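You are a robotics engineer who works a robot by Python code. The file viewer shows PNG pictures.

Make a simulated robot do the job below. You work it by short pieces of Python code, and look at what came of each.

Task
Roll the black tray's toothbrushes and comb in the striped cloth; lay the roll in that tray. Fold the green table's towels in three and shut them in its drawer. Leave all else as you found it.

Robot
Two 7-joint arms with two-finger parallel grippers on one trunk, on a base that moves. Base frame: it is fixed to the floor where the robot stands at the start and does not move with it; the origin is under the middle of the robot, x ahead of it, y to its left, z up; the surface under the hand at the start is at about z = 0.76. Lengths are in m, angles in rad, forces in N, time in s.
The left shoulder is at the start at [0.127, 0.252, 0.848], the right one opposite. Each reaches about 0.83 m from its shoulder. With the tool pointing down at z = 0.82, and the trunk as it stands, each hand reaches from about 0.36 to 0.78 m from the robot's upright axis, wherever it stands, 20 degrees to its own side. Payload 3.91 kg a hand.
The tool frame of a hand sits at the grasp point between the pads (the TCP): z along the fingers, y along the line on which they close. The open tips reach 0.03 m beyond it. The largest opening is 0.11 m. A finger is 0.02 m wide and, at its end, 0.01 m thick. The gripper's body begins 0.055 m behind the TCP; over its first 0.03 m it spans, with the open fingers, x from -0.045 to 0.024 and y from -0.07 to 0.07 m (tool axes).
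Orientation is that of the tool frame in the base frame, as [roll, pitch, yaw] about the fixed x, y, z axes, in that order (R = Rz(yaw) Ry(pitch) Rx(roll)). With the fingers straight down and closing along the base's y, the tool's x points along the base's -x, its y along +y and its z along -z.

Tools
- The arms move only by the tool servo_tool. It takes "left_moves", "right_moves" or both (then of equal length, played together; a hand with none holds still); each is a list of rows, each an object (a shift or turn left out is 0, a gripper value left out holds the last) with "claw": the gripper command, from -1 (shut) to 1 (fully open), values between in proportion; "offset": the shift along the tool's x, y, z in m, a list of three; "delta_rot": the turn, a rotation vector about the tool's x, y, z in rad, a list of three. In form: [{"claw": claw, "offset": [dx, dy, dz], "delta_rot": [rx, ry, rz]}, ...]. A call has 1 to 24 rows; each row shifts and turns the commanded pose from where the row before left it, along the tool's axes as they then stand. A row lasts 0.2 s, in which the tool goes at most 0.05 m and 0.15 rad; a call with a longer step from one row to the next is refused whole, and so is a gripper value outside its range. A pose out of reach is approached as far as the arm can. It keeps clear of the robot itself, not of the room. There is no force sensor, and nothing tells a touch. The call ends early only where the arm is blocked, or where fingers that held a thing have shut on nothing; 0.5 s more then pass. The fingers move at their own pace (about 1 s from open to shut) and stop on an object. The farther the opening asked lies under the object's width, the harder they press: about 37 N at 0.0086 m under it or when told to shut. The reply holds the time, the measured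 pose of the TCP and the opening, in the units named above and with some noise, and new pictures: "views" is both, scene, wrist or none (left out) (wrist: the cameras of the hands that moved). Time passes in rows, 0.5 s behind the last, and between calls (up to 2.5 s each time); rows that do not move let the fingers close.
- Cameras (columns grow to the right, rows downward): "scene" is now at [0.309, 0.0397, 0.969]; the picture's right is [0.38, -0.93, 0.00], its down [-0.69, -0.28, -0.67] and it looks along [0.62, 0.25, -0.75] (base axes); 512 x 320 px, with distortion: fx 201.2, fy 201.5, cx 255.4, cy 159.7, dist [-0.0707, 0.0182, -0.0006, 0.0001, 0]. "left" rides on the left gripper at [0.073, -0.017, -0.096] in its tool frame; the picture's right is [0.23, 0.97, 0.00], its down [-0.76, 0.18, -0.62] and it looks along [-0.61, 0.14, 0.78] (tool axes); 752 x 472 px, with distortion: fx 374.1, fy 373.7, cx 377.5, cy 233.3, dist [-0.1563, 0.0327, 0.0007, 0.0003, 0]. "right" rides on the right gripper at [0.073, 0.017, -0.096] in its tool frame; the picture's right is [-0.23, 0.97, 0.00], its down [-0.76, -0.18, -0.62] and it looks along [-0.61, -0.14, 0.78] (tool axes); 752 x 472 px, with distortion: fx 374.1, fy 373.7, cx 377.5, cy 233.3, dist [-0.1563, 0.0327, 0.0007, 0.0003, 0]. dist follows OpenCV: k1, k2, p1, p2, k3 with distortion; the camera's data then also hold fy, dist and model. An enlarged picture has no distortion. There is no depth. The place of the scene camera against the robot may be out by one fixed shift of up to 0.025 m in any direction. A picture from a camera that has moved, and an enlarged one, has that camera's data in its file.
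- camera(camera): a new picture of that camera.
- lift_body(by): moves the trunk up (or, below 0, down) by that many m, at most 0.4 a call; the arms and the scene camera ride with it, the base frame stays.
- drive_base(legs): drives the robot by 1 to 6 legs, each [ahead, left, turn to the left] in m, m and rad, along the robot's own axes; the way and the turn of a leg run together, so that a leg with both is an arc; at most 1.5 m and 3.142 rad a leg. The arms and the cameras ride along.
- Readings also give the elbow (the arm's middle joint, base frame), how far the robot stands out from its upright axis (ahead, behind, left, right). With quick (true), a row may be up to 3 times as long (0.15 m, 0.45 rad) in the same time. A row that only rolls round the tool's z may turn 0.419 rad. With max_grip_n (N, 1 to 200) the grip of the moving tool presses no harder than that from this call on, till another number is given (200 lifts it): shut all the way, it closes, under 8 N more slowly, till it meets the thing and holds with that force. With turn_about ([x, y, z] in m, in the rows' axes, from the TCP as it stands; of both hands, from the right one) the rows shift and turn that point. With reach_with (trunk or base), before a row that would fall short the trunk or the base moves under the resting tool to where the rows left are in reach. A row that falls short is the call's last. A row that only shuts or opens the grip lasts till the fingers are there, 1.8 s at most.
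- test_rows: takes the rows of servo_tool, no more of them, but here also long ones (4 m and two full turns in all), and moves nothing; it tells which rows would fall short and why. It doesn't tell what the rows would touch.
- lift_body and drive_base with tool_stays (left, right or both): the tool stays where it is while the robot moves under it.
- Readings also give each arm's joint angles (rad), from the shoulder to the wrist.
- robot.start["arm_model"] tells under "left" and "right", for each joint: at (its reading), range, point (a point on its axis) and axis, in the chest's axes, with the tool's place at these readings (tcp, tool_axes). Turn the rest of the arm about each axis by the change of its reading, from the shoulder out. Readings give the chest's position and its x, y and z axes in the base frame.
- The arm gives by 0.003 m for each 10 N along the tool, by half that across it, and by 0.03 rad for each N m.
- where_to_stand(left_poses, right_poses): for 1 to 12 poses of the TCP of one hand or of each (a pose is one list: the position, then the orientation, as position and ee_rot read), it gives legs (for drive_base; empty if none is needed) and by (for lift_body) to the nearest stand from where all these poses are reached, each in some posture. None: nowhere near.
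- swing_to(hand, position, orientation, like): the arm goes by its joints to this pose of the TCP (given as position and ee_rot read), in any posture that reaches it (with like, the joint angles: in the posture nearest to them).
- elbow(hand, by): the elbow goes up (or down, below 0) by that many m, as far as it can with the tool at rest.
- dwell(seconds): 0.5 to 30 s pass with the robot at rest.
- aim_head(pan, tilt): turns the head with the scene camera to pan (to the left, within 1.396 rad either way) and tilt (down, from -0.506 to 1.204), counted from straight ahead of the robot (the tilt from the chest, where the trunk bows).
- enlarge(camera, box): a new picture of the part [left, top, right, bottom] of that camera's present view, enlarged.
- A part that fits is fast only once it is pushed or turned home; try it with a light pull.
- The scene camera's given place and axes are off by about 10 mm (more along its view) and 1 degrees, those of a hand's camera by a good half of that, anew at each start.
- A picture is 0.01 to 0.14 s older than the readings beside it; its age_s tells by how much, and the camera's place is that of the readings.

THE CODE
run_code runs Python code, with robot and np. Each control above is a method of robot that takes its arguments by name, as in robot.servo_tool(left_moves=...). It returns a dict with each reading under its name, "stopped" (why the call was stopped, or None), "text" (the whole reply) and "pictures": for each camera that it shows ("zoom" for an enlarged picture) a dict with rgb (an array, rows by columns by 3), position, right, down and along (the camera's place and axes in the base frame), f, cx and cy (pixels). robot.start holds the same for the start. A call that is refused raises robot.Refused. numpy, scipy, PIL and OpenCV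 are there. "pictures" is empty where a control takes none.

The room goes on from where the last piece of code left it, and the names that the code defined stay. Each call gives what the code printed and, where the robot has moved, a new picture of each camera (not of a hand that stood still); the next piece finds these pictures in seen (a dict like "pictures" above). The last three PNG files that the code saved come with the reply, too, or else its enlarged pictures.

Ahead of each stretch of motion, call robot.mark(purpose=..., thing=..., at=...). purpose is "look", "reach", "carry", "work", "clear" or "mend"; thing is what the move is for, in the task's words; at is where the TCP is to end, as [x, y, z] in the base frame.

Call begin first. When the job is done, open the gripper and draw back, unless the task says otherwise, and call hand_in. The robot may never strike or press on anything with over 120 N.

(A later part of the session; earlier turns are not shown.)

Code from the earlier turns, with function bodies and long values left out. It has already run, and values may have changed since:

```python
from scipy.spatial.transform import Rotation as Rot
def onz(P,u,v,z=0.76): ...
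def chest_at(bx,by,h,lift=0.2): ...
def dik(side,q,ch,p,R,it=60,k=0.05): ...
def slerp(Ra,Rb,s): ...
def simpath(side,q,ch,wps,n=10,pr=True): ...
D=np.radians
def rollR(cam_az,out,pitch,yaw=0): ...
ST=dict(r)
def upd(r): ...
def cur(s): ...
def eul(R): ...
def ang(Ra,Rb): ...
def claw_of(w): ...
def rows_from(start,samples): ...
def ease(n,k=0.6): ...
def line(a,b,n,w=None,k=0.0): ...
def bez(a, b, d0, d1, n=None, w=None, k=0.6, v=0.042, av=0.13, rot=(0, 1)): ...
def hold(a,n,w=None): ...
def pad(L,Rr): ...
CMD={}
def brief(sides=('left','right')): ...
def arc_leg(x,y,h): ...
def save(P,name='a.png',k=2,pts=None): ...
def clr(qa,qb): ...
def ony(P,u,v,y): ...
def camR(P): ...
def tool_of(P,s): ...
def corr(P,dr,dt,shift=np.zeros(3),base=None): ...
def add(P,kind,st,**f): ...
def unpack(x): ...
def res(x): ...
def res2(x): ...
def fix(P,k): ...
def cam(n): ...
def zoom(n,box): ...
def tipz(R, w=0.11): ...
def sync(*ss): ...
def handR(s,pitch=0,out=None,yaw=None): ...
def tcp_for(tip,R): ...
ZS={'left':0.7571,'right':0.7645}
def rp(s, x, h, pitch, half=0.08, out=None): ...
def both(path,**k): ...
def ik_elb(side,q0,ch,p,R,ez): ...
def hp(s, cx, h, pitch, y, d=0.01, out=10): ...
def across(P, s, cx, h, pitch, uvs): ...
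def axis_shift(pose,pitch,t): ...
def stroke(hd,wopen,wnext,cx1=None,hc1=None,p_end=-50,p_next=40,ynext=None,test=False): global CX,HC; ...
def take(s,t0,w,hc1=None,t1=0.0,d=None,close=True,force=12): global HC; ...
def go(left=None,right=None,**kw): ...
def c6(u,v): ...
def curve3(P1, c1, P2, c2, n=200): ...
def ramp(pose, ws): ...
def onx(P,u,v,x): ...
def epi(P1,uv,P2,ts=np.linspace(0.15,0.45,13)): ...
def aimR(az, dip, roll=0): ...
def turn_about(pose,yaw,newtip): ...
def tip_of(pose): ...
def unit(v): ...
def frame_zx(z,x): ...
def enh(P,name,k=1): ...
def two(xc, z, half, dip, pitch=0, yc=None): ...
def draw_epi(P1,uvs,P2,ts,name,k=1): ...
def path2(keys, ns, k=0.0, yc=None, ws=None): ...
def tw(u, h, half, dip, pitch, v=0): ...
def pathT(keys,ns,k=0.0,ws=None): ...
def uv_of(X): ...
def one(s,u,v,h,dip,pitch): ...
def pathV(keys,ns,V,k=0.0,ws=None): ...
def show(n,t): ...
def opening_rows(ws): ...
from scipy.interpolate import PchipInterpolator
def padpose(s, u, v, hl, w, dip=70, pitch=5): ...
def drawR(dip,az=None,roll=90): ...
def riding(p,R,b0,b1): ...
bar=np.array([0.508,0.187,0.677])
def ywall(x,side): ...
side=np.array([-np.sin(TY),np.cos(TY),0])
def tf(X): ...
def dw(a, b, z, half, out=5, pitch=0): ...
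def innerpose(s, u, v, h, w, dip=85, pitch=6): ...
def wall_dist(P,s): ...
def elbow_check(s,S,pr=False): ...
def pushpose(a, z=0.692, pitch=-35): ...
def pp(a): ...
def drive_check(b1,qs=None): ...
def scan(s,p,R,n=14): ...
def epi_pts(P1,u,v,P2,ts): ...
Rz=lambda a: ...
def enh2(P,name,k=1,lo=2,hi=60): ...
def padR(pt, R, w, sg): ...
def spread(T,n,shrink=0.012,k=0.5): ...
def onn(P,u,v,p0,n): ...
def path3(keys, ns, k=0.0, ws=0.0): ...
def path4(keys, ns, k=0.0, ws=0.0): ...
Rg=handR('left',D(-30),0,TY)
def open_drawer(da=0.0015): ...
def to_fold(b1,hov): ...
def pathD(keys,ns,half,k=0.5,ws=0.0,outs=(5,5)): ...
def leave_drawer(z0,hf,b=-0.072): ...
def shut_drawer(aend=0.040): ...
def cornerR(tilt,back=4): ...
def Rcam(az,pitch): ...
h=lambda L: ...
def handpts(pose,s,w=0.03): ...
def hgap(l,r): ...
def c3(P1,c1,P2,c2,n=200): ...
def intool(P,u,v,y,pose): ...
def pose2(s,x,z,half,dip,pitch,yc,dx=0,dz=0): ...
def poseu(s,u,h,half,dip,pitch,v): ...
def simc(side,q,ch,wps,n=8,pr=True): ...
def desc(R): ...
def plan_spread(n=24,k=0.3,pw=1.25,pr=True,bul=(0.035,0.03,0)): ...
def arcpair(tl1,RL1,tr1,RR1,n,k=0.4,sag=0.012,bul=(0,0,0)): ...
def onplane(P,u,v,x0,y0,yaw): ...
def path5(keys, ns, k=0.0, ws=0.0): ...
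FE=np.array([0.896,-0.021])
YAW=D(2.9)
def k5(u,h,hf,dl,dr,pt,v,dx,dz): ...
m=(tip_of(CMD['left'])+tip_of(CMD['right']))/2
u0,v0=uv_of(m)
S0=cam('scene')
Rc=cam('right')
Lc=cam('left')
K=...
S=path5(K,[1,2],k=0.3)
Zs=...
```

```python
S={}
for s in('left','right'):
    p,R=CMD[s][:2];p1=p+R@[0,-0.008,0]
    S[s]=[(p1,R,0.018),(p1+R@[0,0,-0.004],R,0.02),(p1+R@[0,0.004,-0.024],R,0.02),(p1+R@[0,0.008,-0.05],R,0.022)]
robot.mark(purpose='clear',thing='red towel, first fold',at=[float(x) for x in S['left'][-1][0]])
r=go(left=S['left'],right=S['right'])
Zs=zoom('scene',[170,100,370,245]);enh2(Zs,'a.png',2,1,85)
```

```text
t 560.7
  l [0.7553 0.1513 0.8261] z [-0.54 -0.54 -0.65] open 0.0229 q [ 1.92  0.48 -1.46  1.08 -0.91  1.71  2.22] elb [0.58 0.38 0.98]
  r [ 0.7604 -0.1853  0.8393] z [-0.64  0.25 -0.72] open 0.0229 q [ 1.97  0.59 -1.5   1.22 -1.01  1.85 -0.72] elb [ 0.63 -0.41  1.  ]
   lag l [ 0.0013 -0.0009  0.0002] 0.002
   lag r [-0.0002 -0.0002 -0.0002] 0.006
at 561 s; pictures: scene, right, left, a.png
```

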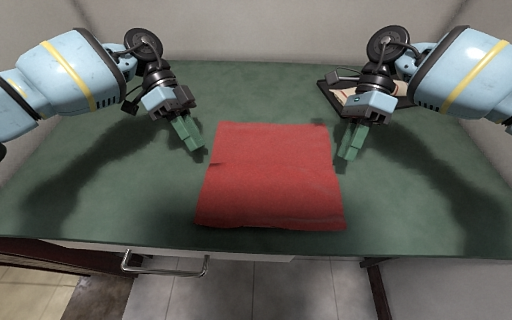

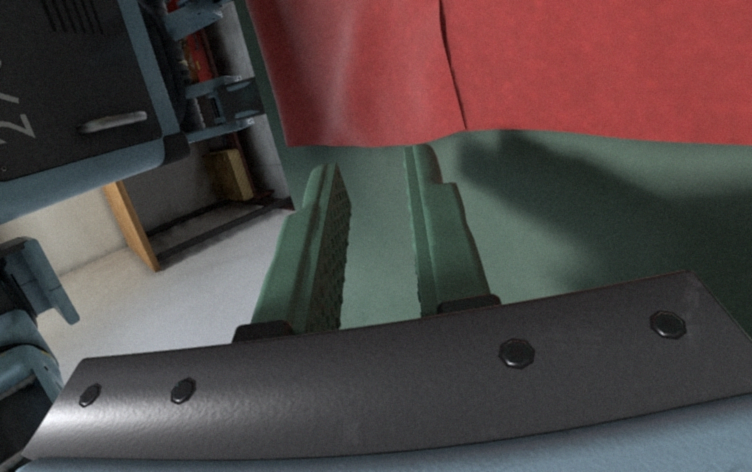

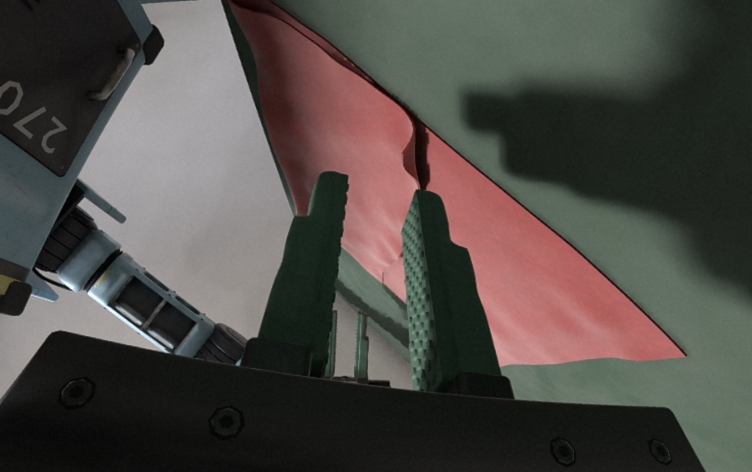

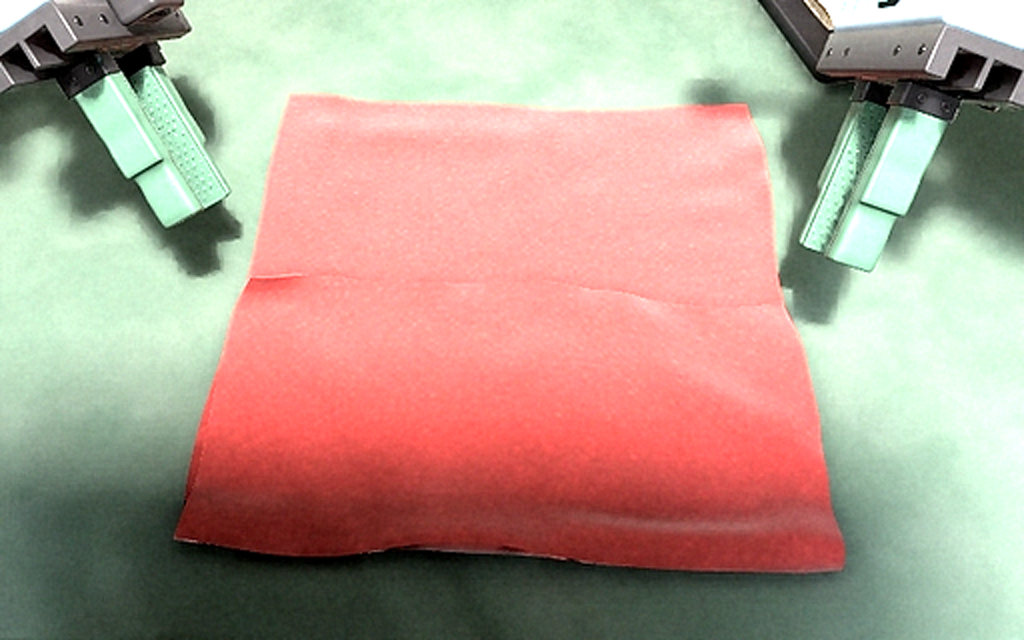

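```python
for nm,uv,z in[('FL',(291,95),0.763),('FM',(540,110),0.763),('FR',(748,104),0.763),('EL',(250,279),0.768),('EM',(500,283),0.766),('ER',(782,305),0.766),('NL',(175,540),0.768),('NM',(500,551),0.768),('NR',(843,570),0.768)]:
    X=onz(Zs,uv[0]/2,uv[1]/2,z);print(nm,X,uv_of(X))
Lc=cam('left');Rc=cam('right')
for nm,P,uv,z in[('L FL',Lc,(687,356),0.763),('L edge',Lc,(418,122),0.766),('R edge',Rc,(466,129),0.766),('R near',Rc,(288,146),0.768)]:
    X=onz(P,*uv,z);print(nm,X,uv_of(X))
hov={'left':one('left',0.03,0.125,0.04,85,0),'right':one('right',0.03,-0.12,0.04,85,0)}
n=23;SL=[];t0=tip_of(CMD['left']);t1=tip_of(hov['left'])
for s in ease(n,0.1):
    R=handR('left',D(41*(1-s)**1.5),D(90-(59+(85-59)*(1-(1-s)**1.5))))@Rot.from_euler('z',D(188+172*s)).as_matrix()
    tp=t0+(t1-t0)*s+np.array([0,0,0.03])*np.sin(np.pi*s)
    SL.append((tcp_for(tp,R),R,0.022+(0.04-0.022)*min(1,s*3)))
print(max(ang(a[1],b[1]) for a,b in zip([CMD['left']]+SL[:-1],SL)),min(handpts(a,'left',0.04)[:,2].min() for a in SL))
SR=bez(CMD['right'],hov['right'],np.array([0.02,0,0.02]),np.array([-0.01,0,0.02]),n=n,w=0.04,k=0.8)
go(left=SL,right=SR,test=True)
```

```text
FL [0.8814 0.1216 0.763 ] (0.007, 0.143)
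FM [ 0.8842 -0.0385  0.763 ] (0.013, -0.017)
FR [ 0.9033 -0.1717  0.763 ] (0.0, -0.151)
EL [0.7344 0.1142 0.768 ] (0.155, 0.143)
EM [ 0.7465 -0.0204  0.766 ] (0.149, 0.008)
ER [ 0.7472 -0.1716  0.766 ] (0.156, -0.143)
NL [0.5929 0.116  0.768 ] (0.296, 0.152)
NM [ 0.6017 -0.0283  0.768 ] (0.294, 0.008)
NR [ 0.6077 -0.1789  0.768 ] (0.296, -0.143)
L FL [0.8708 0.1363 0.763 ] (0.017, 0.158)
L edge [0.7247 0.1326 0.766 ] (0.163, 0.162)
R edge [ 0.748  -0.1724  0.766 ] (0.156, -0.144)
R near [ 0.5971 -0.1799  0.768 ] (0.307, -0.144)
0.15487821774940724 0.7893565544048176
left wall clearance 0.130 end q [ 2.07  0.24 -1.54  1.06 -1.58  1.49 -0.79] elbow [0.61 0.3  1.03]
right wall clearance 0.120 end q [ 2.15  0.47 -1.66  1.24 -1.48  1.42 -0.77] elbow [ 0.65 -0.37  1.05]
every row is in reach
at 561 s; pictures: scene
```

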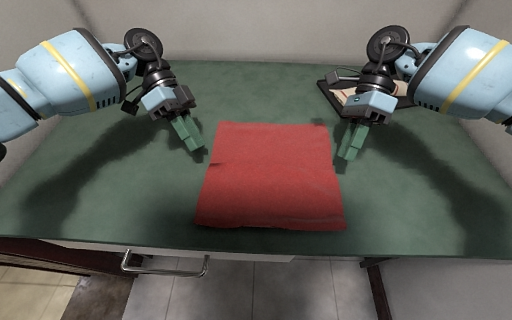

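```python
n=24;SL=[]
for s in ease(n,0.05):
    R=handR('left',D(41*(1-s)**1.3),D(90-(59+(85-59)*(1-(1-s)**1.3))))@Rot.from_euler('z',D(188+172*s)).as_matrix()
    tp=t0+(t1-t0)*s+np.array([0,0,0.025])*np.sin(np.pi*s)
    SL.append((tcp_for(tp,R),R,0.022+(0.04-0.022)*min(1,s*3)))
mx=max(ang(a[1],b[1]) for a,b in zip([CMD['left']]+SL[:-1],SL));print(mx)
SR=bez(CMD['right'],hov['right'],np.array([0.02,0,0.02]),np.array([-0.01,0,0.02]),n=n,w=0.04,k=0.8)
if mx<0.149:
    robot.mark(purpose='reach',thing='red towel, far edge',at=[float(x) for x in SL[-1][0]])
    r=go(left=SL,right=SR)
    Lc=cam('left');Rc=cam('right')
    pts=lambda s,v:[tip_of(one(s,u,v,0.761+0.002-ZS[s],85,0)) for u in(0,0.02,0.04,0.06)]
    save(Lc,'a.png',1,pts('left',0.125)+pts('left',0.15));save(Rc,'b.png',1,pts('right',-0.12)+pts('right',-0.15))
```

```text
0.1455540895735676
t 565.9
  l [0.8609 0.1042 0.8267] z [ 0.   -0.09 -1.  ] open 0.0398 q [ 2.04  0.23 -1.48  1.05 -1.63  1.52 -0.8 ] elb [0.61 0.3  1.02]
  r [ 0.8724 -0.1443  0.8341] z [-0.01  0.09 -1.  ] open 0.0398 q [ 2.11  0.47 -1.59  1.23 -1.52  1.46 -0.77] elb [ 0.65 -0.37  1.04]
   lag l [ 0.0013 -0.0007 -0.0003] 0.006
   lag r [ 0.0002  0.0007 -0.0003] 0.004
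at 566 s; pictures: scene, right, left, a.png, b.png
```

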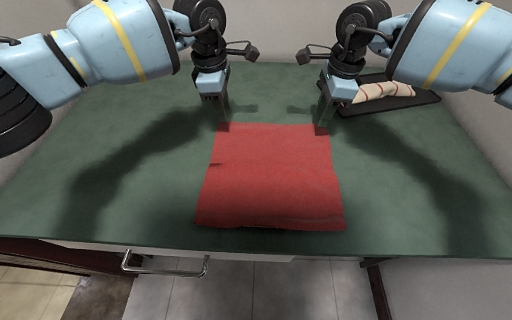

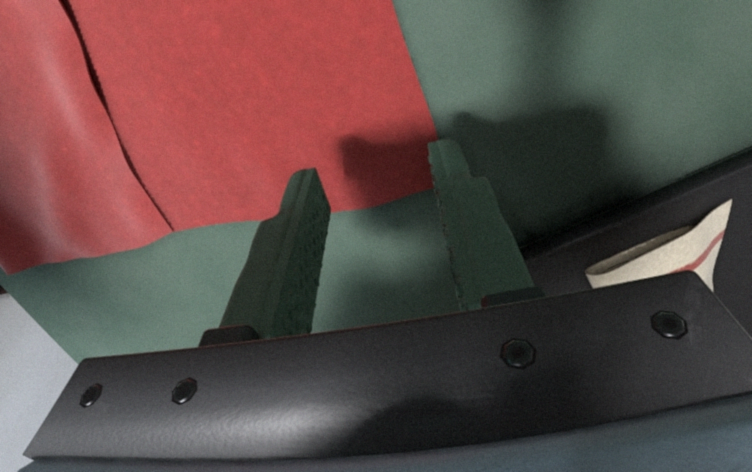

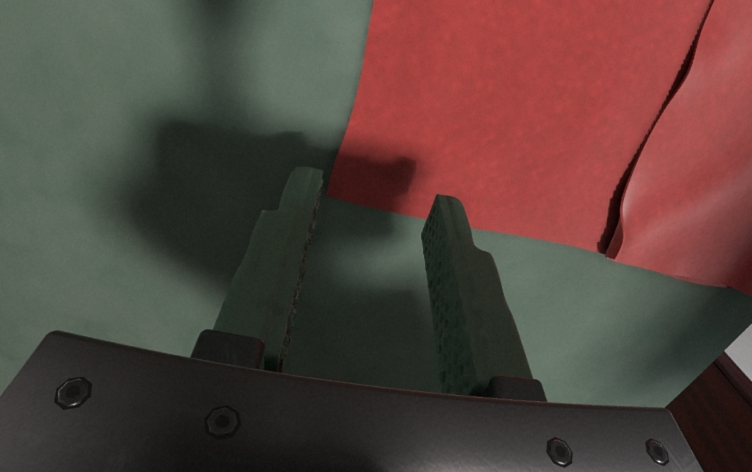

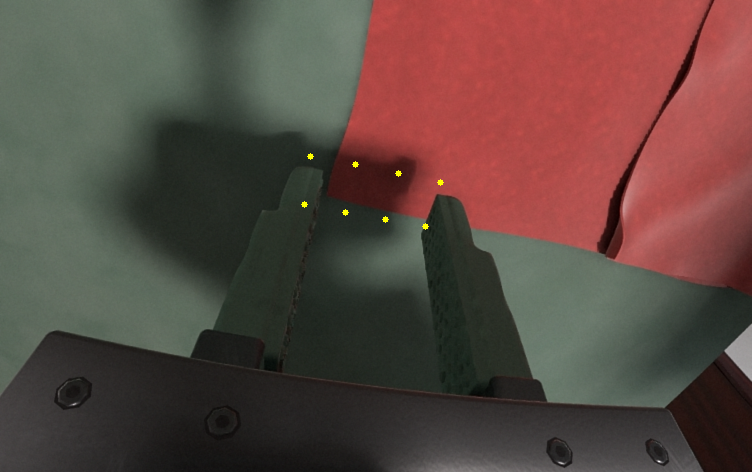

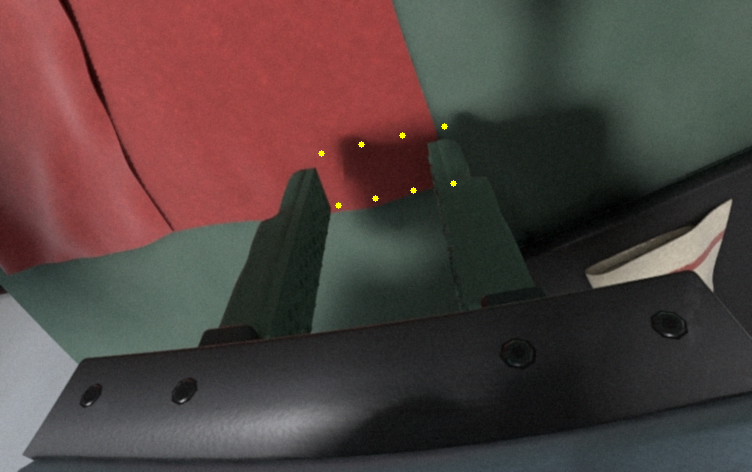

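```python
for nm,P,uvs in[('L',Lc,[(328,195),(340,150),(352,105),(400,210),(603,254)]),('R',Rc,[(437,135),(420,80),(400,198),(340,211),(175,231)])]:
    print(nm,[uv_of(onz(P,*uv,0.763)) for uv in uvs])
V={'left':0.122,'right':-0.128};E={'left':0.012,'right':0.003};H={'left':-0.0017,'right':0.0}
S={}
for s in V:
    tgt=lambda w,dh=0:innerpose(s,E[s]+0.043,V[s],H[s]+dh,w,85,0)
    a=tgt(0.04,0.008);b=tgt(0.04)
    S[s]=line(CMD[s],a,2,0.04,k=0.3)+[b+(0.04,),b+(0.04,)]
robot.mark(purpose='reach',thing='red towel, far edge',at=[float(x) for x in S['left'][-1][0]])
r=go(left=S['left'],right=S['right'])
Lc=cam('left');Rc=cam('right');enh2(Lc,'a.png',1,2,80);enh2(Rc,'b.png',1,2,80)
```

```text
L [(0.011, 0.143), (0.012, 0.12), (0.014, 0.099), (0.046, 0.144), (0.165, 0.146)]
R [(0.004, -0.124), (0.007, -0.097), (0.028, -0.153), (0.06, -0.154), (0.159, -0.145)]
t 567.2
  l [0.8557 0.1012 0.7867] z [ 0.   -0.09 -1.  ] open 0.0398 q [ 1.98  0.23 -1.5   1.05 -1.66  1.45 -0.79] elb [0.61 0.3  1.  ]
  r [ 0.8769 -0.153   0.7959] z [-0.    0.09 -1.  ] open 0.0400 q [ 2.05  0.47 -1.61  1.2  -1.56  1.4  -0.81] elb [ 0.65 -0.37  1.02]
   lag l [ 0.001  -0.0005  0.0014] 0.002
   lag r [ 0.0003 -0.0002  0.0015] 0.003
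at 567 s; pictures: scene, right, left, a.png, b.png
```

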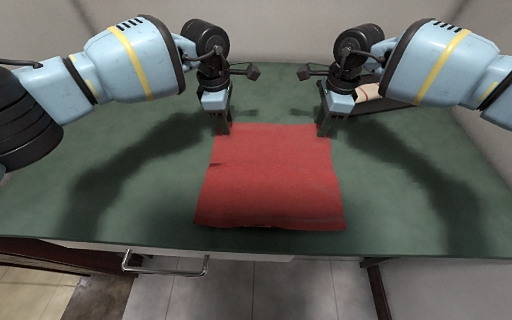

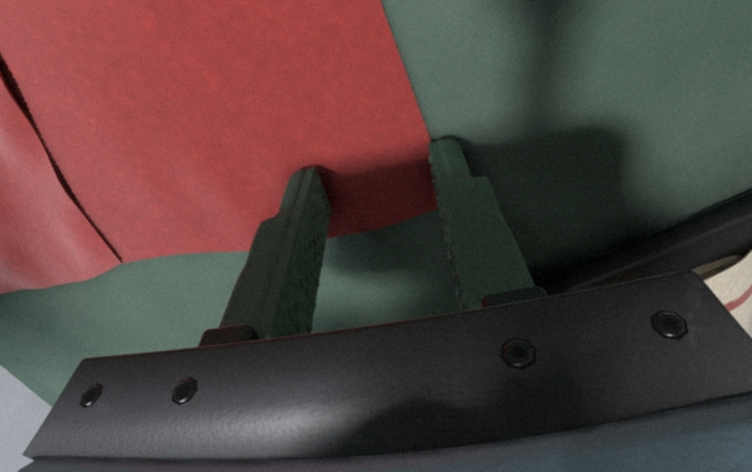

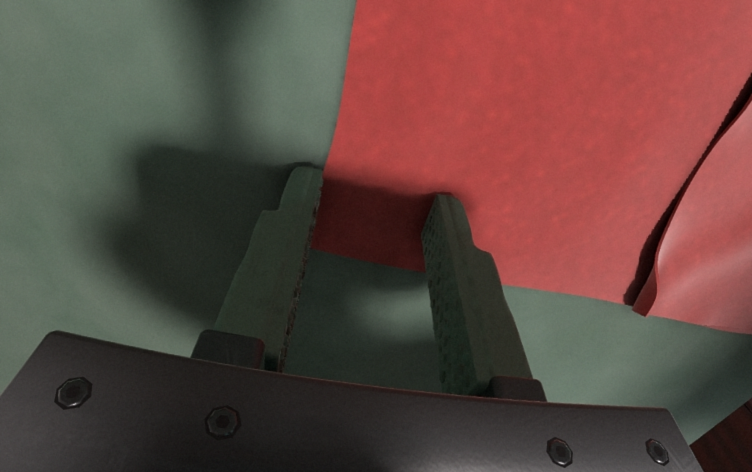

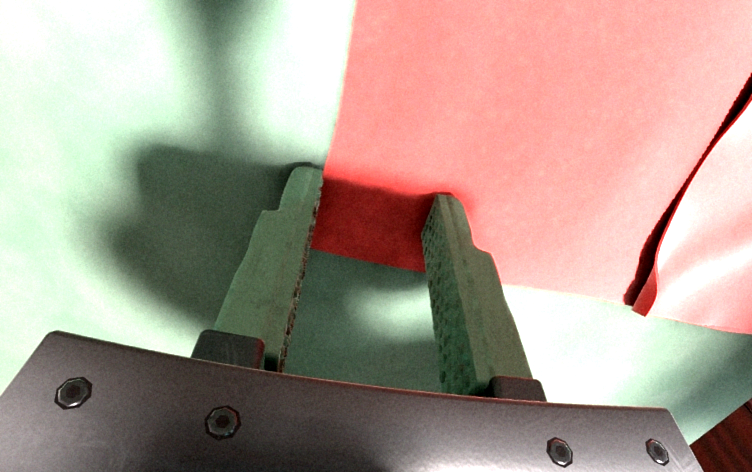

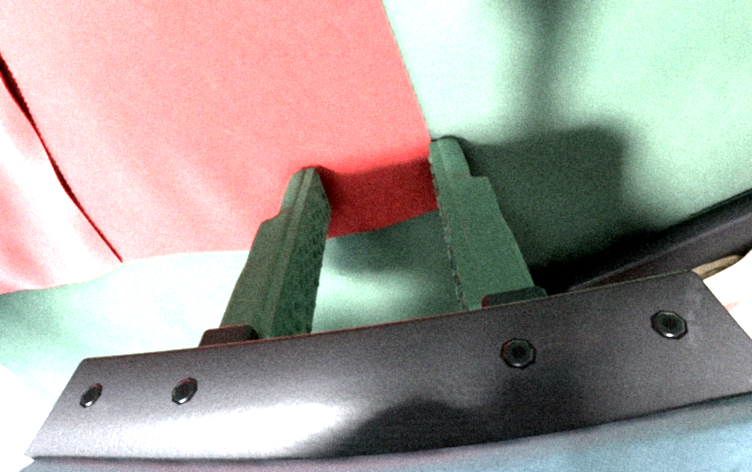

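```python
S={s:[innerpose(s,E[s]+0.043,V[s],H[s],max(w,0.004),85,0)+(w,) for w in(0.034,0.028,0.022,0.016,0.010,0.004,0.0,0.0)] for s in V}
robot.mark(purpose='work',thing='red towel, far edge',at=[float(x) for x in S['left'][-1][0]])
r=go(left=S['left'],right=S['right'])
Zl=zoom('left',[250,100,520,330]);Zr=zoom('right',[250,80,520,310]);enh2(Zl,'a.png',1,2,80);enh2(Zr,'b.png',1,2,80)
```

```text
t 569.5
  l [0.8384 0.0998 0.7871] z [ 0.01 -0.09 -1.  ] open 0.0022 q [ 1.97  0.28 -1.51  1.18 -1.68  1.45 -0.72] elb [0.6  0.32 1.  ]
  r [ 0.8594 -0.1533  0.7958] z [-0.    0.09 -1.  ] open 0.0022 q [ 2.05  0.51 -1.61  1.31 -1.57  1.4  -0.74] elb [ 0.64 -0.39  1.02]
   lag l [ 0.0016 -0.001   0.0018] 0.008
   lag r [0.0007 0.0004 0.0014] 0.002
at 570 s; pictures: scene, right, left, a.png, b.png
```

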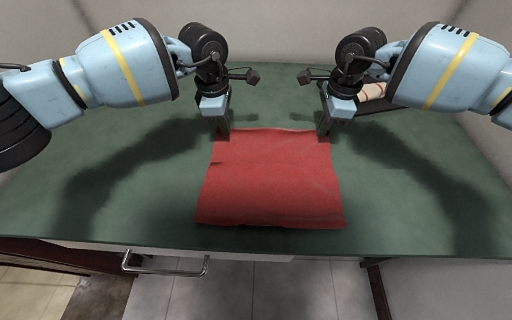

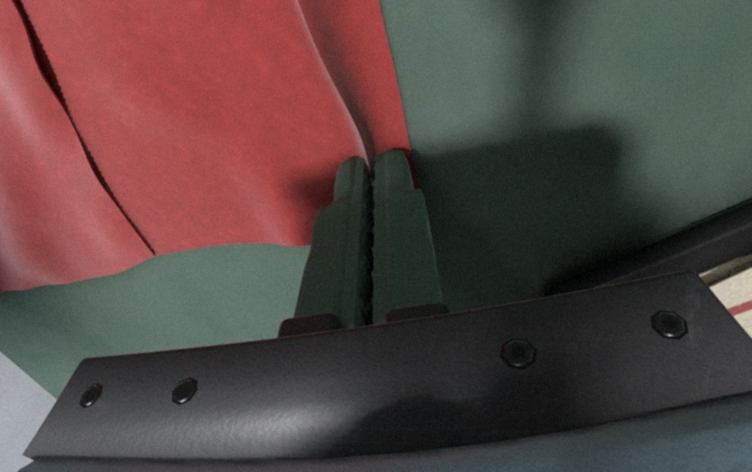

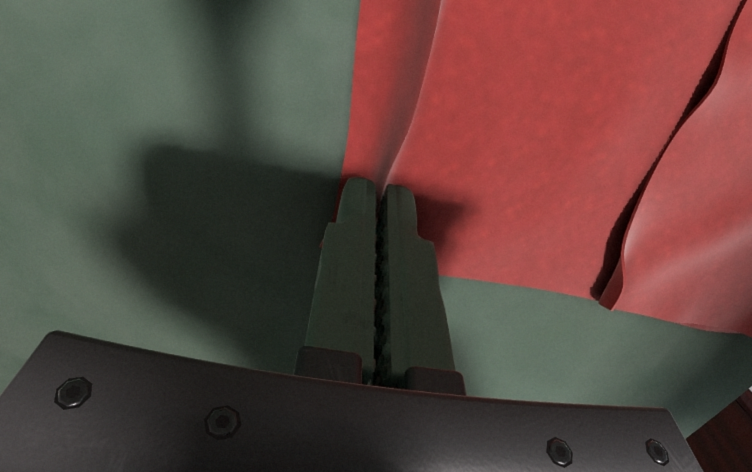

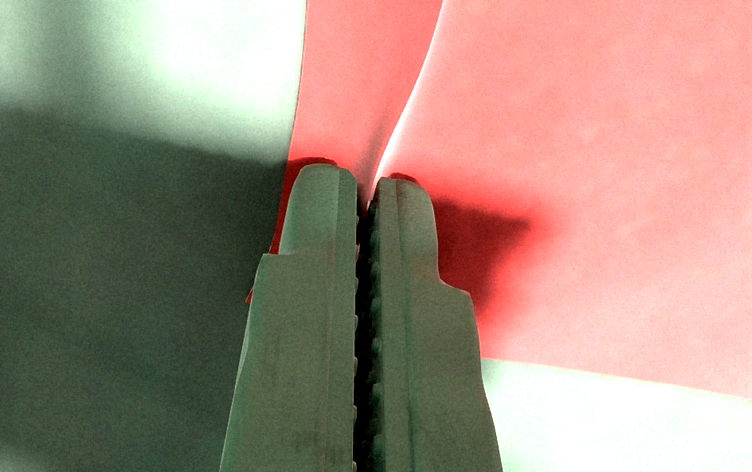

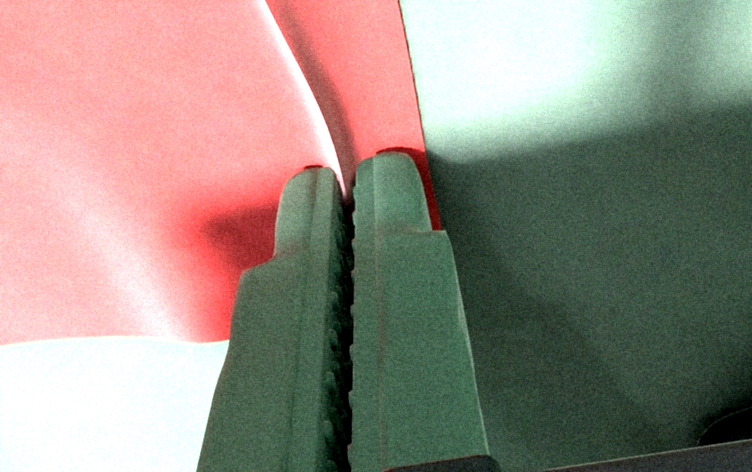

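```python
def pathV2(s,keys,ns,k=0.3,ws=0.0):
    t=np.r_[0,np.cumsum(ns)];f=PchipInterpolator(t,np.array(keys,float));sg=1 if s=='left' else -1
    return [one(s,*[f(u)[0],V[s]+sg*f(u)[2],f(u)[1],f(u)[3],f(u)[4]])+(ws,) for u in ease(int(t[-1]),k)*t[-1]]
S={}
for s in V:
    u0=E[s]+0.041;F=0.153;L=F-u0
    sc=L/0.103
    K=[(u0,H[s],0,85,0)]+[(F+du*sc,h*sc,0,dp,pt) for du,h,dp,pt in[(-0.095,0.03,85,-2),(-0.063,0.066,84,-8),(-0.008,0.082,83,-17),(0.042,0.066,82,-26)]]+[(F+0.073*sc,0.038,0,82,-32),(F+0.085*sc,0.018,0,82,-35)]
    print(np.round(K,3)[:,:2].tolist())
    S[s]=pathV2(s,K,[2,2,3,3,2,2])
if go(left=S['left'],right=S['right'],test=True):
    robot.mark(purpose='work',thing='red towel, second fold',at=[float(x) for x in S['left'][-1][0]])
    r=go(left=S['left'],right=S['right'])
    Zs=zoom('scene',[170,120,370,245]);enh2(Zs,'a.png',2,1,85)
```

```text
[[0.053, -0.002], [0.061, 0.029], [0.092, 0.064], [0.145, 0.08], [0.194, 0.064], [0.224, 0.038], [0.236, 0.018]]
[[0.044, 0.0], [0.052, 0.032], [0.086, 0.07], [0.145, 0.087], [0.197, 0.07], [0.23, 0.038], [0.243, 0.018]]
left wall clearance 0.083 end q [ 1.92  0.62 -1.74  2.42 -2.54  1.5   0.21] elbow [0.55 0.42 0.98]
right wall clearance 0.030 end q [ 1.96  0.92 -1.79  2.49 -2.57  1.44  0.18] elbow [ 0.57 -0.5   1.  ]
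right hand would fall short: row 12, 13, 14 (row 12: joint 4 at its end (1 is at the shoulder); short by 0.014 m and 0.035 rad; the last pose is in reach with the trunk moved by 0.05 m; with reach_with the robot looks for a place from which the rows are in reach)
at 570 s; pictures: scene
```

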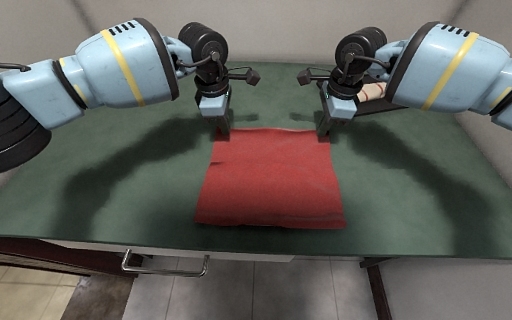

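```python
S={}
for s in V:
    u0=E[s]+0.041;F=0.153;L=F-u0
    sc=L/0.103;ps=1.0 if s=='left' else 0.72
    K=[(u0,H[s],0,85,0)]+[(F+du*sc,h*sc,0,dp,pt*ps) for du,h,dp,pt in[(-0.095,0.03,85,-2),(-0.063,0.066,84,-8),(-0.008,0.082,84,-16),(0.042,0.066,84,-24)]]+[(F+0.073*sc,0.038,0,84,-29*ps),(F+0.085*sc,0.018,0,84,-32*ps)]
    S[s]=pathV2(s,K,[2,2,3,3,2,2])
if go(left=S['left'],right=S['right'],test=True):
    robot.mark(purpose='work',thing='red towel, second fold',at=[float(x) for x in S['left'][-1][0]])
    r=go(left=S['left'],right=S['right'])
    Zs=zoom('scene',[170,120,370,245]);enh2(Zs,'a.png',2,1,85)
```

```text
left wall clearance 0.091 end q [ 1.95  0.6  -1.74  2.39 -2.45  1.52  0.21] elbow [0.56 0.41 0.99]
right wall clearance 0.039 end q [ 2.04  0.89 -1.73  2.47 -2.22  1.4   0.1 ] elbow [ 0.58 -0.49  1.02]
every row is in reach
t 572.8
  l [0.6399 0.0901 0.8006] z [ 0.53 -0.08 -0.84] open 0.0022 q [ 1.94  0.6  -1.72  2.38 -2.44  1.53  0.2 ] elb [0.56 0.41 0.99]
  r [ 0.6481 -0.1652  0.8103] z [ 0.38  0.13 -0.92] open 0.0022 q [ 2.05  0.89 -1.74  2.47 -2.21  1.4   0.1 ] elb [ 0.58 -0.49  1.02]
   lag l [ 0.0012 -0.0012  0.0002] 0.005
   lag r [-0.0002 -0.0003  0.0003] 0.007
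at 573 s; pictures: scene, right, left, a.png
```

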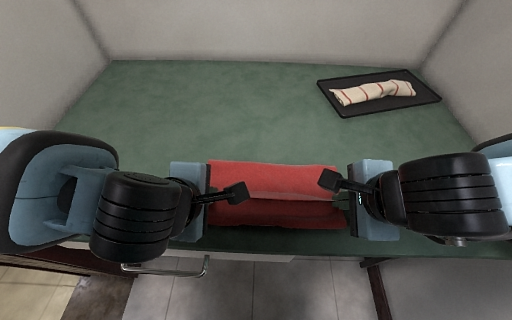

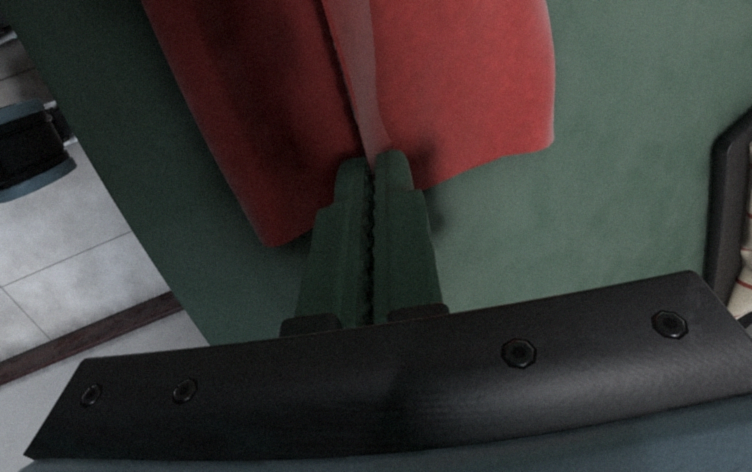

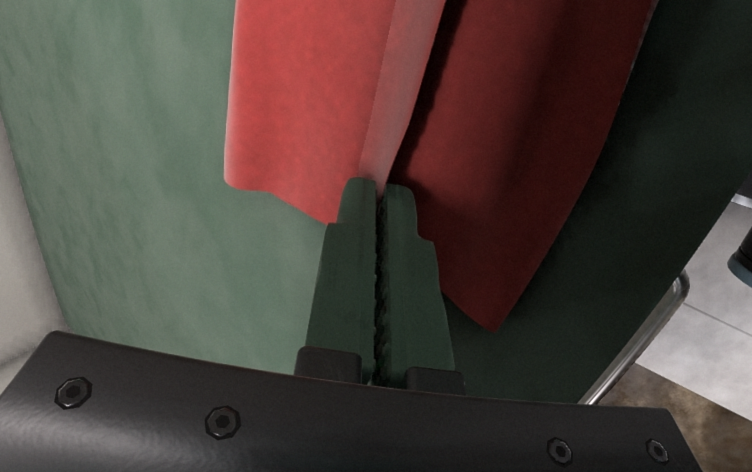

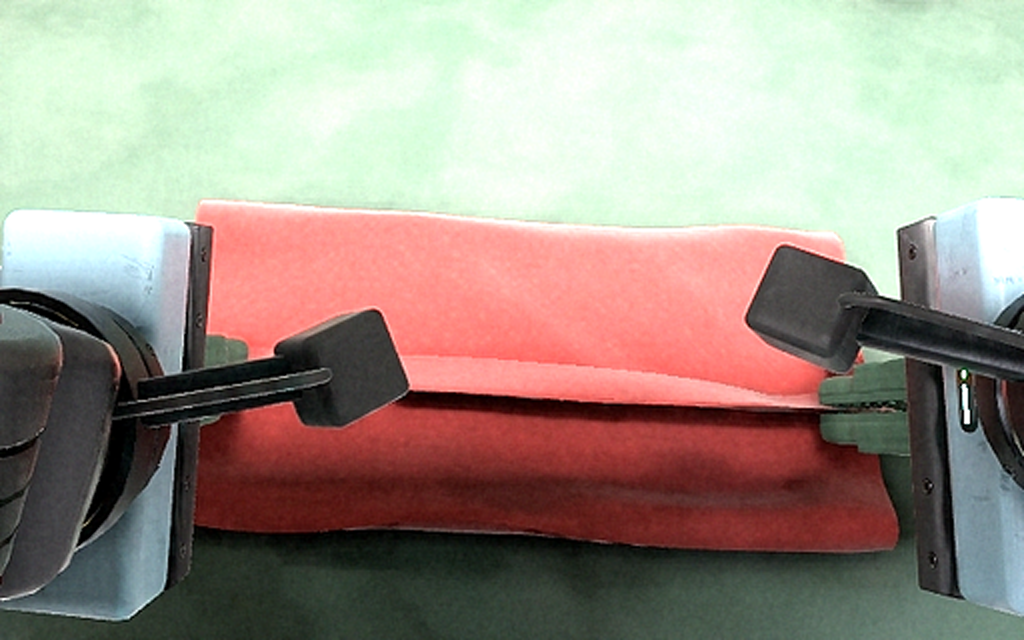

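```python
b0=ST['robot x, y, heading'];b1=(-0.06,0.05,0.065)
Lt=riding([0.455,0.185,0.84],Rg,b1,b0);print(Lt[0],np.round(Rg,2))
Rt=(np.array([0.74,-0.17,0.87]),handR('right',D(-10),D(6)))
S={}
for s,T in(('left',Lt),('right',Rt)):
    p,R=CMD[s][:2]
    a=(p+np.array([0,0,0.002]),R);b=(p+np.array([-0.004,0,0.014]),R);c=(p+np.array([-0.006 if s=='left' else 0.0,0,0.036]),R)
    S[s]=[a+(0.016,),b+(0.022,),c+(0.028,)]+bez(c,T,np.array([0.0,0,0.02]),np.array([-0.03,0,0.005]),n=5,w=0.036,k=0.4)
if go(left=S['left'],right=S['right'],test=True):
    robot.mark(purpose='clear',thing='red towel',at=[float(x) for x in Lt[0]])
    r=go(left=S['left'],right=S['right'])
    Zs=zoom('scene',[170,120,370,245]);enh2(Zs,'a.png',2,1,85)
    print(drive_check(b1))
```

```text
[0.7416 0.1149 0.84  ] [[ 0.06 -0.86  0.5 ]
 [-1.   -0.06  0.03]
 [ 0.   -0.5  -0.87]]
left wall clearance 0.091 end q [ 2.09  0.57 -1.65  2.06 -2.19  1.47 -0.03] elbow [0.57 0.4  1.03]
right wall clearance 0.036 end q [ 2.19  0.83 -1.6   2.04 -1.68  1.4  -0.32] elbow [ 0.6  -0.48  1.06]
every row is in reach
t 574.8
  l [0.7427 0.1132 0.8399] z [ 0.5   0.04 -0.87] open 0.0363 q [ 2.06  0.56 -1.62  2.05 -2.2   1.49 -0.04] elb [0.57 0.4  1.02]
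  r [ 0.7402 -0.1699  0.8703] z [ 0.16  0.12 -0.98] open 0.0359 q [ 2.18  0.83 -1.59  2.03 -1.68  1.41 -0.33] elb [ 0.6  -0.48  1.06]
   lag l [ 0.0011 -0.0017 -0.0001] 0.000
   lag r [0.0002 0.0001 0.0003] 0.006
{'left': 0.067, 'right': 0.053}
at 575 s; pictures: scene, right, left, a.png
```

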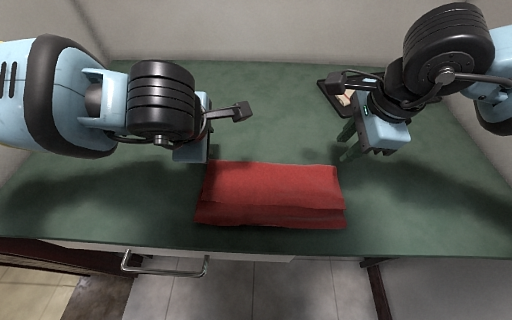

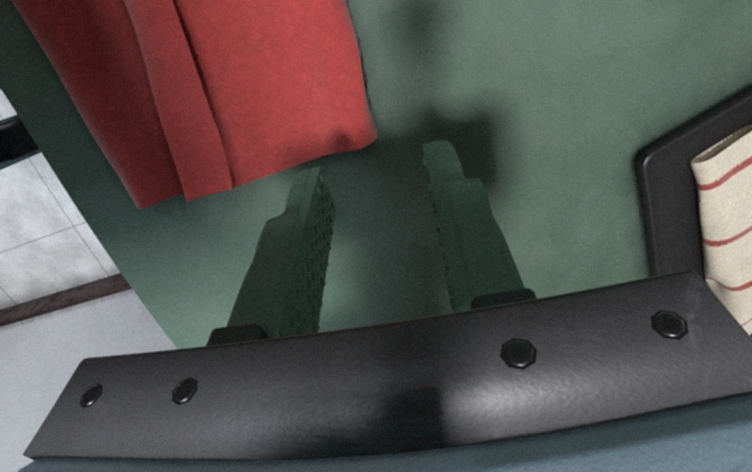

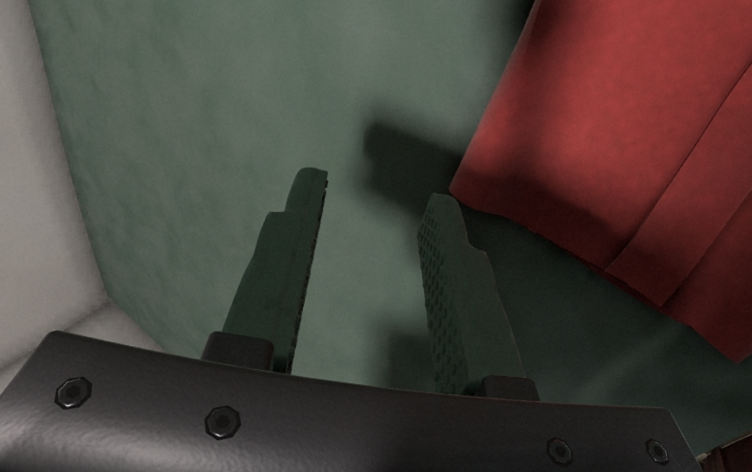

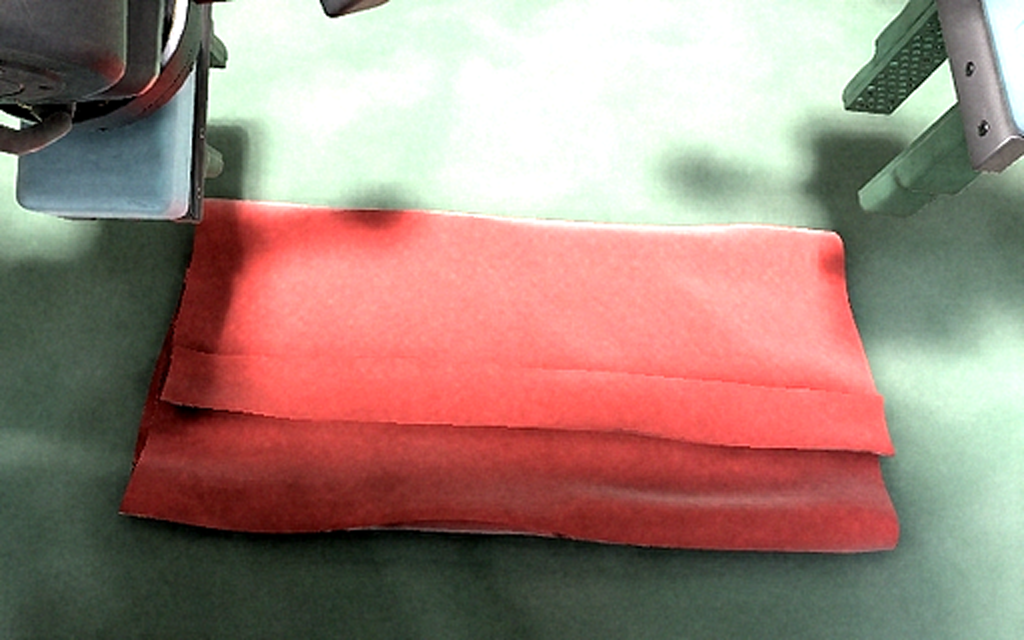

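```python
for nm,uv,z in[('far L',(205,200),0.773),('far M',(540,222),0.773),('far R',(840,234),0.773),('hem crest L',(162,400),0.772),('hem crest R',(894,455),0.772),('hem edge L',(174,348),0.772),('hem edge R',(883,395),0.772),('NL',(120,514),0.768),('NR',(898,548),0.768)]:
    X=onz(Zs,uv[0]/2,uv[1]/2,z);print(nm,X,uv_of(X))
Lc=cam('left');Rc=cam('right')
for nm,P,uv,z in[('L far',Lc,(449,188),0.77),('L far2',Lc,(510,62),0.77),('L near',Lc,(741,362),0.768),('R far',Rc,(376,140),0.77),('R far2',Rc,(360,70),0.77),('R near',Rc,(139,207),0.768)]:
    X=onz(P,*uv,z);print(nm,X,uv_of(X))
robot.mark(purpose='reach',thing='drawer',at=[0.455,0.185,0.84])
r=robot.drive_base(legs=[arc_leg(*b1)]);upd(r);sync();print(r['stopped'],ST['robot x, y, heading']);brief()
Lc=cam('left');S0=cam('scene')
pts=[bar+side*b for b in(-0.04,0,0.04)]
save(Lc,'a.png',1,pts);save(S0,'b.png',2,pts)
```

```text
far L [0.7425 0.1165 0.773 ] (0.146, 0.145)
far M [ 0.7455 -0.0393  0.773 ] (0.151, -0.011)
far R [ 0.7524 -0.1764  0.773 ] (0.151, -0.148)
hem crest L [0.6427 0.1117 0.772 ] (0.246, 0.145)
hem crest R [ 0.6476 -0.1832  0.772 ] (0.256, -0.149)
hem edge L [0.6664 0.1126 0.772 ] (0.223, 0.145)
hem edge R [ 0.6735 -0.1831  0.772 ] (0.23, -0.151)
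NL [0.5965 0.1173 0.768 ] (0.292, 0.153)
NR [ 0.6119 -0.18    0.768 ] (0.292, -0.144)
L far [0.7421 0.1175 0.77  ] (0.147, 0.146)
L far2 [0.743  0.0577 0.77  ] (0.149, 0.086)
L near [0.5914 0.1153 0.768 ] (0.297, 0.152)
R far [ 0.7523 -0.1749  0.77  ] (0.151, -0.146)
R far2 [ 0.7512 -0.1364  0.77  ] (0.15, -0.108)
R near [ 0.6077 -0.1801  0.768 ] (0.296, -0.144)
None [-0.06, 0.0476, 0.067]
  l [0.4561 0.183  0.8399] z [ 0.5   0.03 -0.87] open 0.0363 q [ 2.06  0.56 -1.62  2.05 -2.2   1.49 -0.04] elb [0.29 0.48 1.02]
  r [ 0.4474 -0.1011  0.87  ] z [ 0.17  0.11 -0.98] open 0.0359 q [ 2.18  0.83 -1.59  2.04 -1.68  1.4  -0.32] elb [ 0.3  -0.41  1.06]
at 577 s; pictures: scene, right, left, a.png, b.png
```

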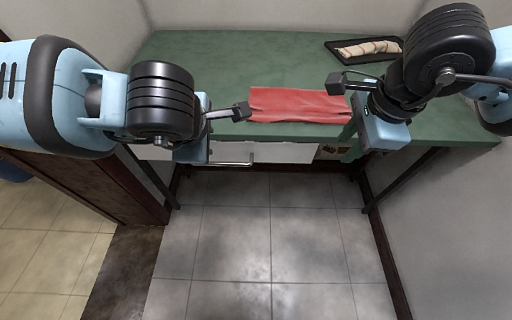

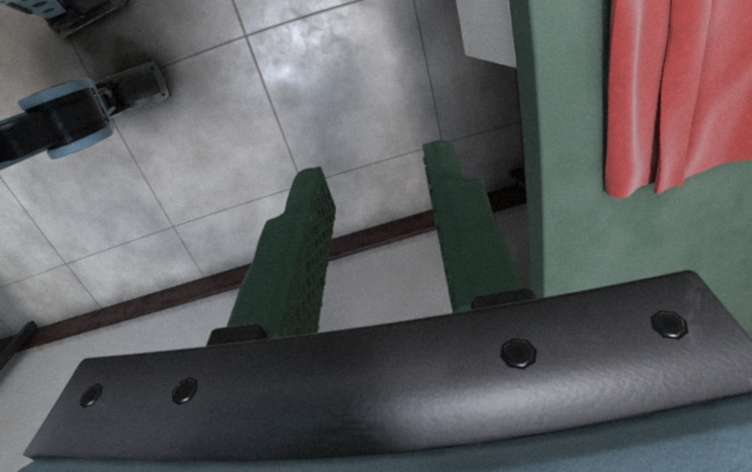

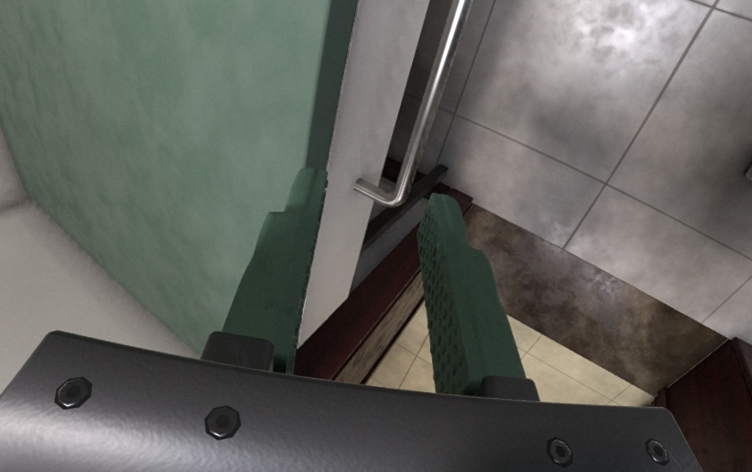

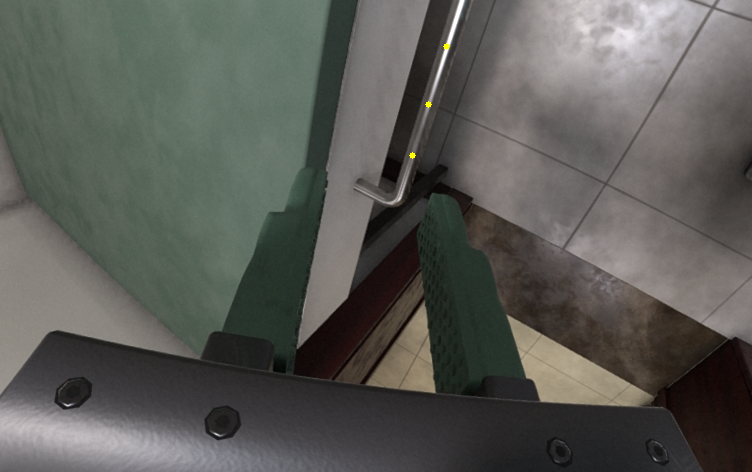

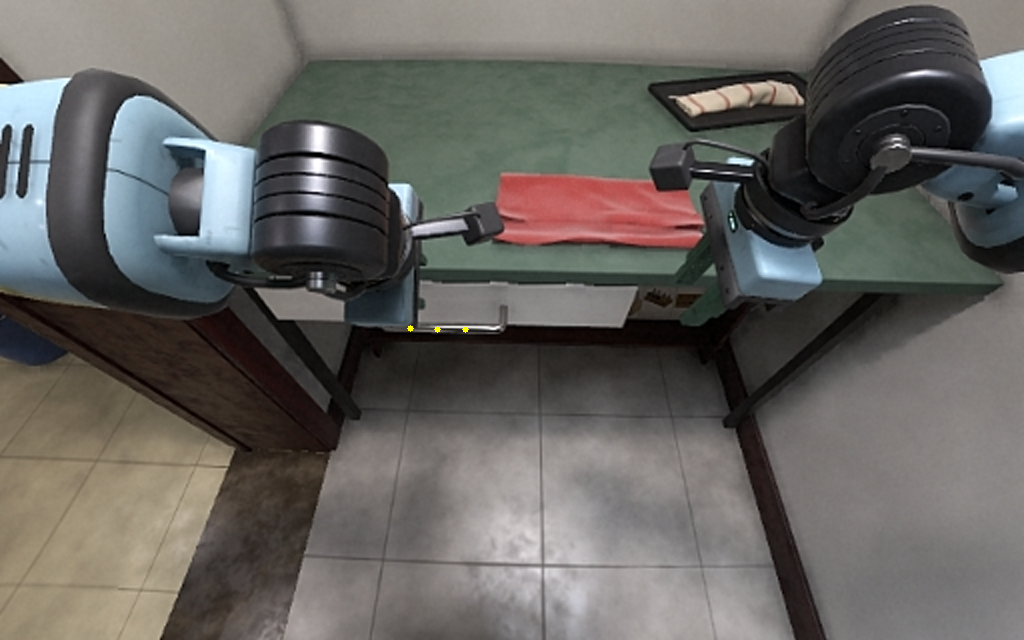

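```python
robot.mark(purpose='reach',thing='drawer',at=[float(x) for x in bar])
open_drawer()
Lc=cam('left');S0=cam('scene');save(S0,'b.png',2)
```

```text
grip 0.0119 [-0.0027  0.     -0.002 ]
t 583.4
  l [0.2465 0.1702 0.6876] z [ 0.5   0.03 -0.86] open 0.0119 q [ 1.68  0.46 -2.03  2.41 -2.81  1.75  0.5 ] elb [0.26 0.45 0.9 ]
   lag l [ 0.0029  0.0003 -0.0007] 0.006
at 583 s; pictures: scene, left, b.png
```

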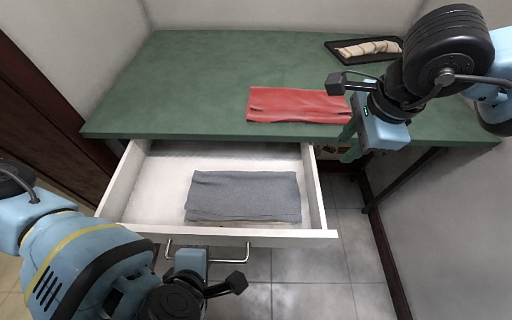

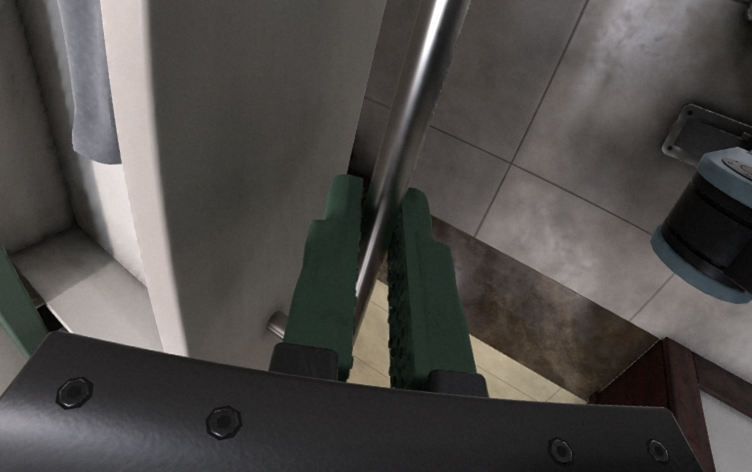

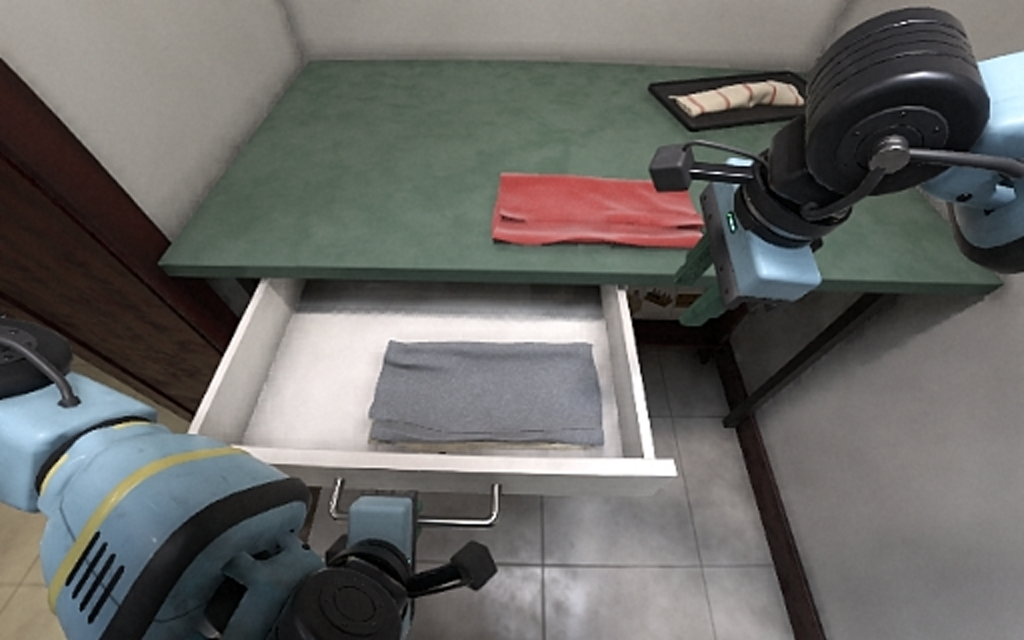

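```python
NOSE={'left':0.147,'right':0.151};V={'left':0.11,'right':-0.11};H={'left':0.0015,'right':0.004}
hov={s:one(s,NOSE[s]+0.015,V[s],0.05,85,6) for s in V}
for bb in[(0.07,0.022,0.07),(0.08,0.02,0.07),(0.095,0.015,0.07)]:
    ch=chest_at(*bb,0.2);print(bb)
    for s in V:
        q,e,er,_=dik(s,np.array([2.0,0.2,-1.5,0.6,-1.6,1.5,-0.9]),ch,*hov[s]);q2,e2,er2,_=dik(s,q,ch,*innerpose(s,NOSE[s]+0.029,V[s],H[s],0.038))
        print('  ',s,np.round(q,2),'%.4f'%e,np.round(q2,2),'%.4f'%e2)
print(tf(tip_of(hov['left'])),tf(tip_of(hov['right'])))
for nm,uv in[('gFL',(388,342)),('gFR',(594,344)),('gNL',(370,440)),('gNR',(603,444))]: print(nm,tf(onz(S0,uv[0]/2,uv[1]/2,0.663)))
```

```text
(0.07, 0.022, 0.07)
   left [ 2.09 -0.28 -1.5   0.15 -1.54  1.59 -1.16] 0.0026 [ 2.01 -0.28 -1.54  0.12 -1.53  1.51 -1.18] 0.0116
   right [ 2.07  0.41 -1.47  0.94 -1.54  1.63 -1.01] 0.0000 [ 2.    0.37 -1.5   0.86 -1.56  1.55 -1.06] 0.0000
(0.08, 0.02, 0.07)
   left [ 2.07 -0.12 -1.48  0.48 -1.56  1.59 -0.98] 0.0000 [ 2.01 -0.25 -1.52  0.2  -1.56  1.52 -1.14] 0.0013
   right [ 2.06  0.44 -1.47  1.02 -1.54  1.62 -0.97] 0.0000 [ 2.    0.41 -1.5   0.95 -1.56  1.54 -1.01] 0.0000
(0.095, 0.015, 0.07)
   left [ 2.06 -0.   -1.49  0.72 -1.55  1.59 -0.86] 0.0000 [ 1.99 -0.05 -1.52  0.6  -1.58  1.52 -0.93] 0.0000
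   right [ 2.06  0.48 -1.47  1.12 -1.53  1.62 -0.9 ] 0.0000 [ 1.99  0.45 -1.5   1.06 -1.56  1.54 -0.94] 0.0000
[ 0.213 -0.12   0.807] [ 0.206 -0.34   0.814]
gFL [-0.015  0.071  0.663]
gFR [-0.015 -0.226  0.663]
gNL [-0.159  0.068  0.663]
gNR [-0.161 -0.221  0.663]
at 583 s; pictures: none, as the robot has not moved
```

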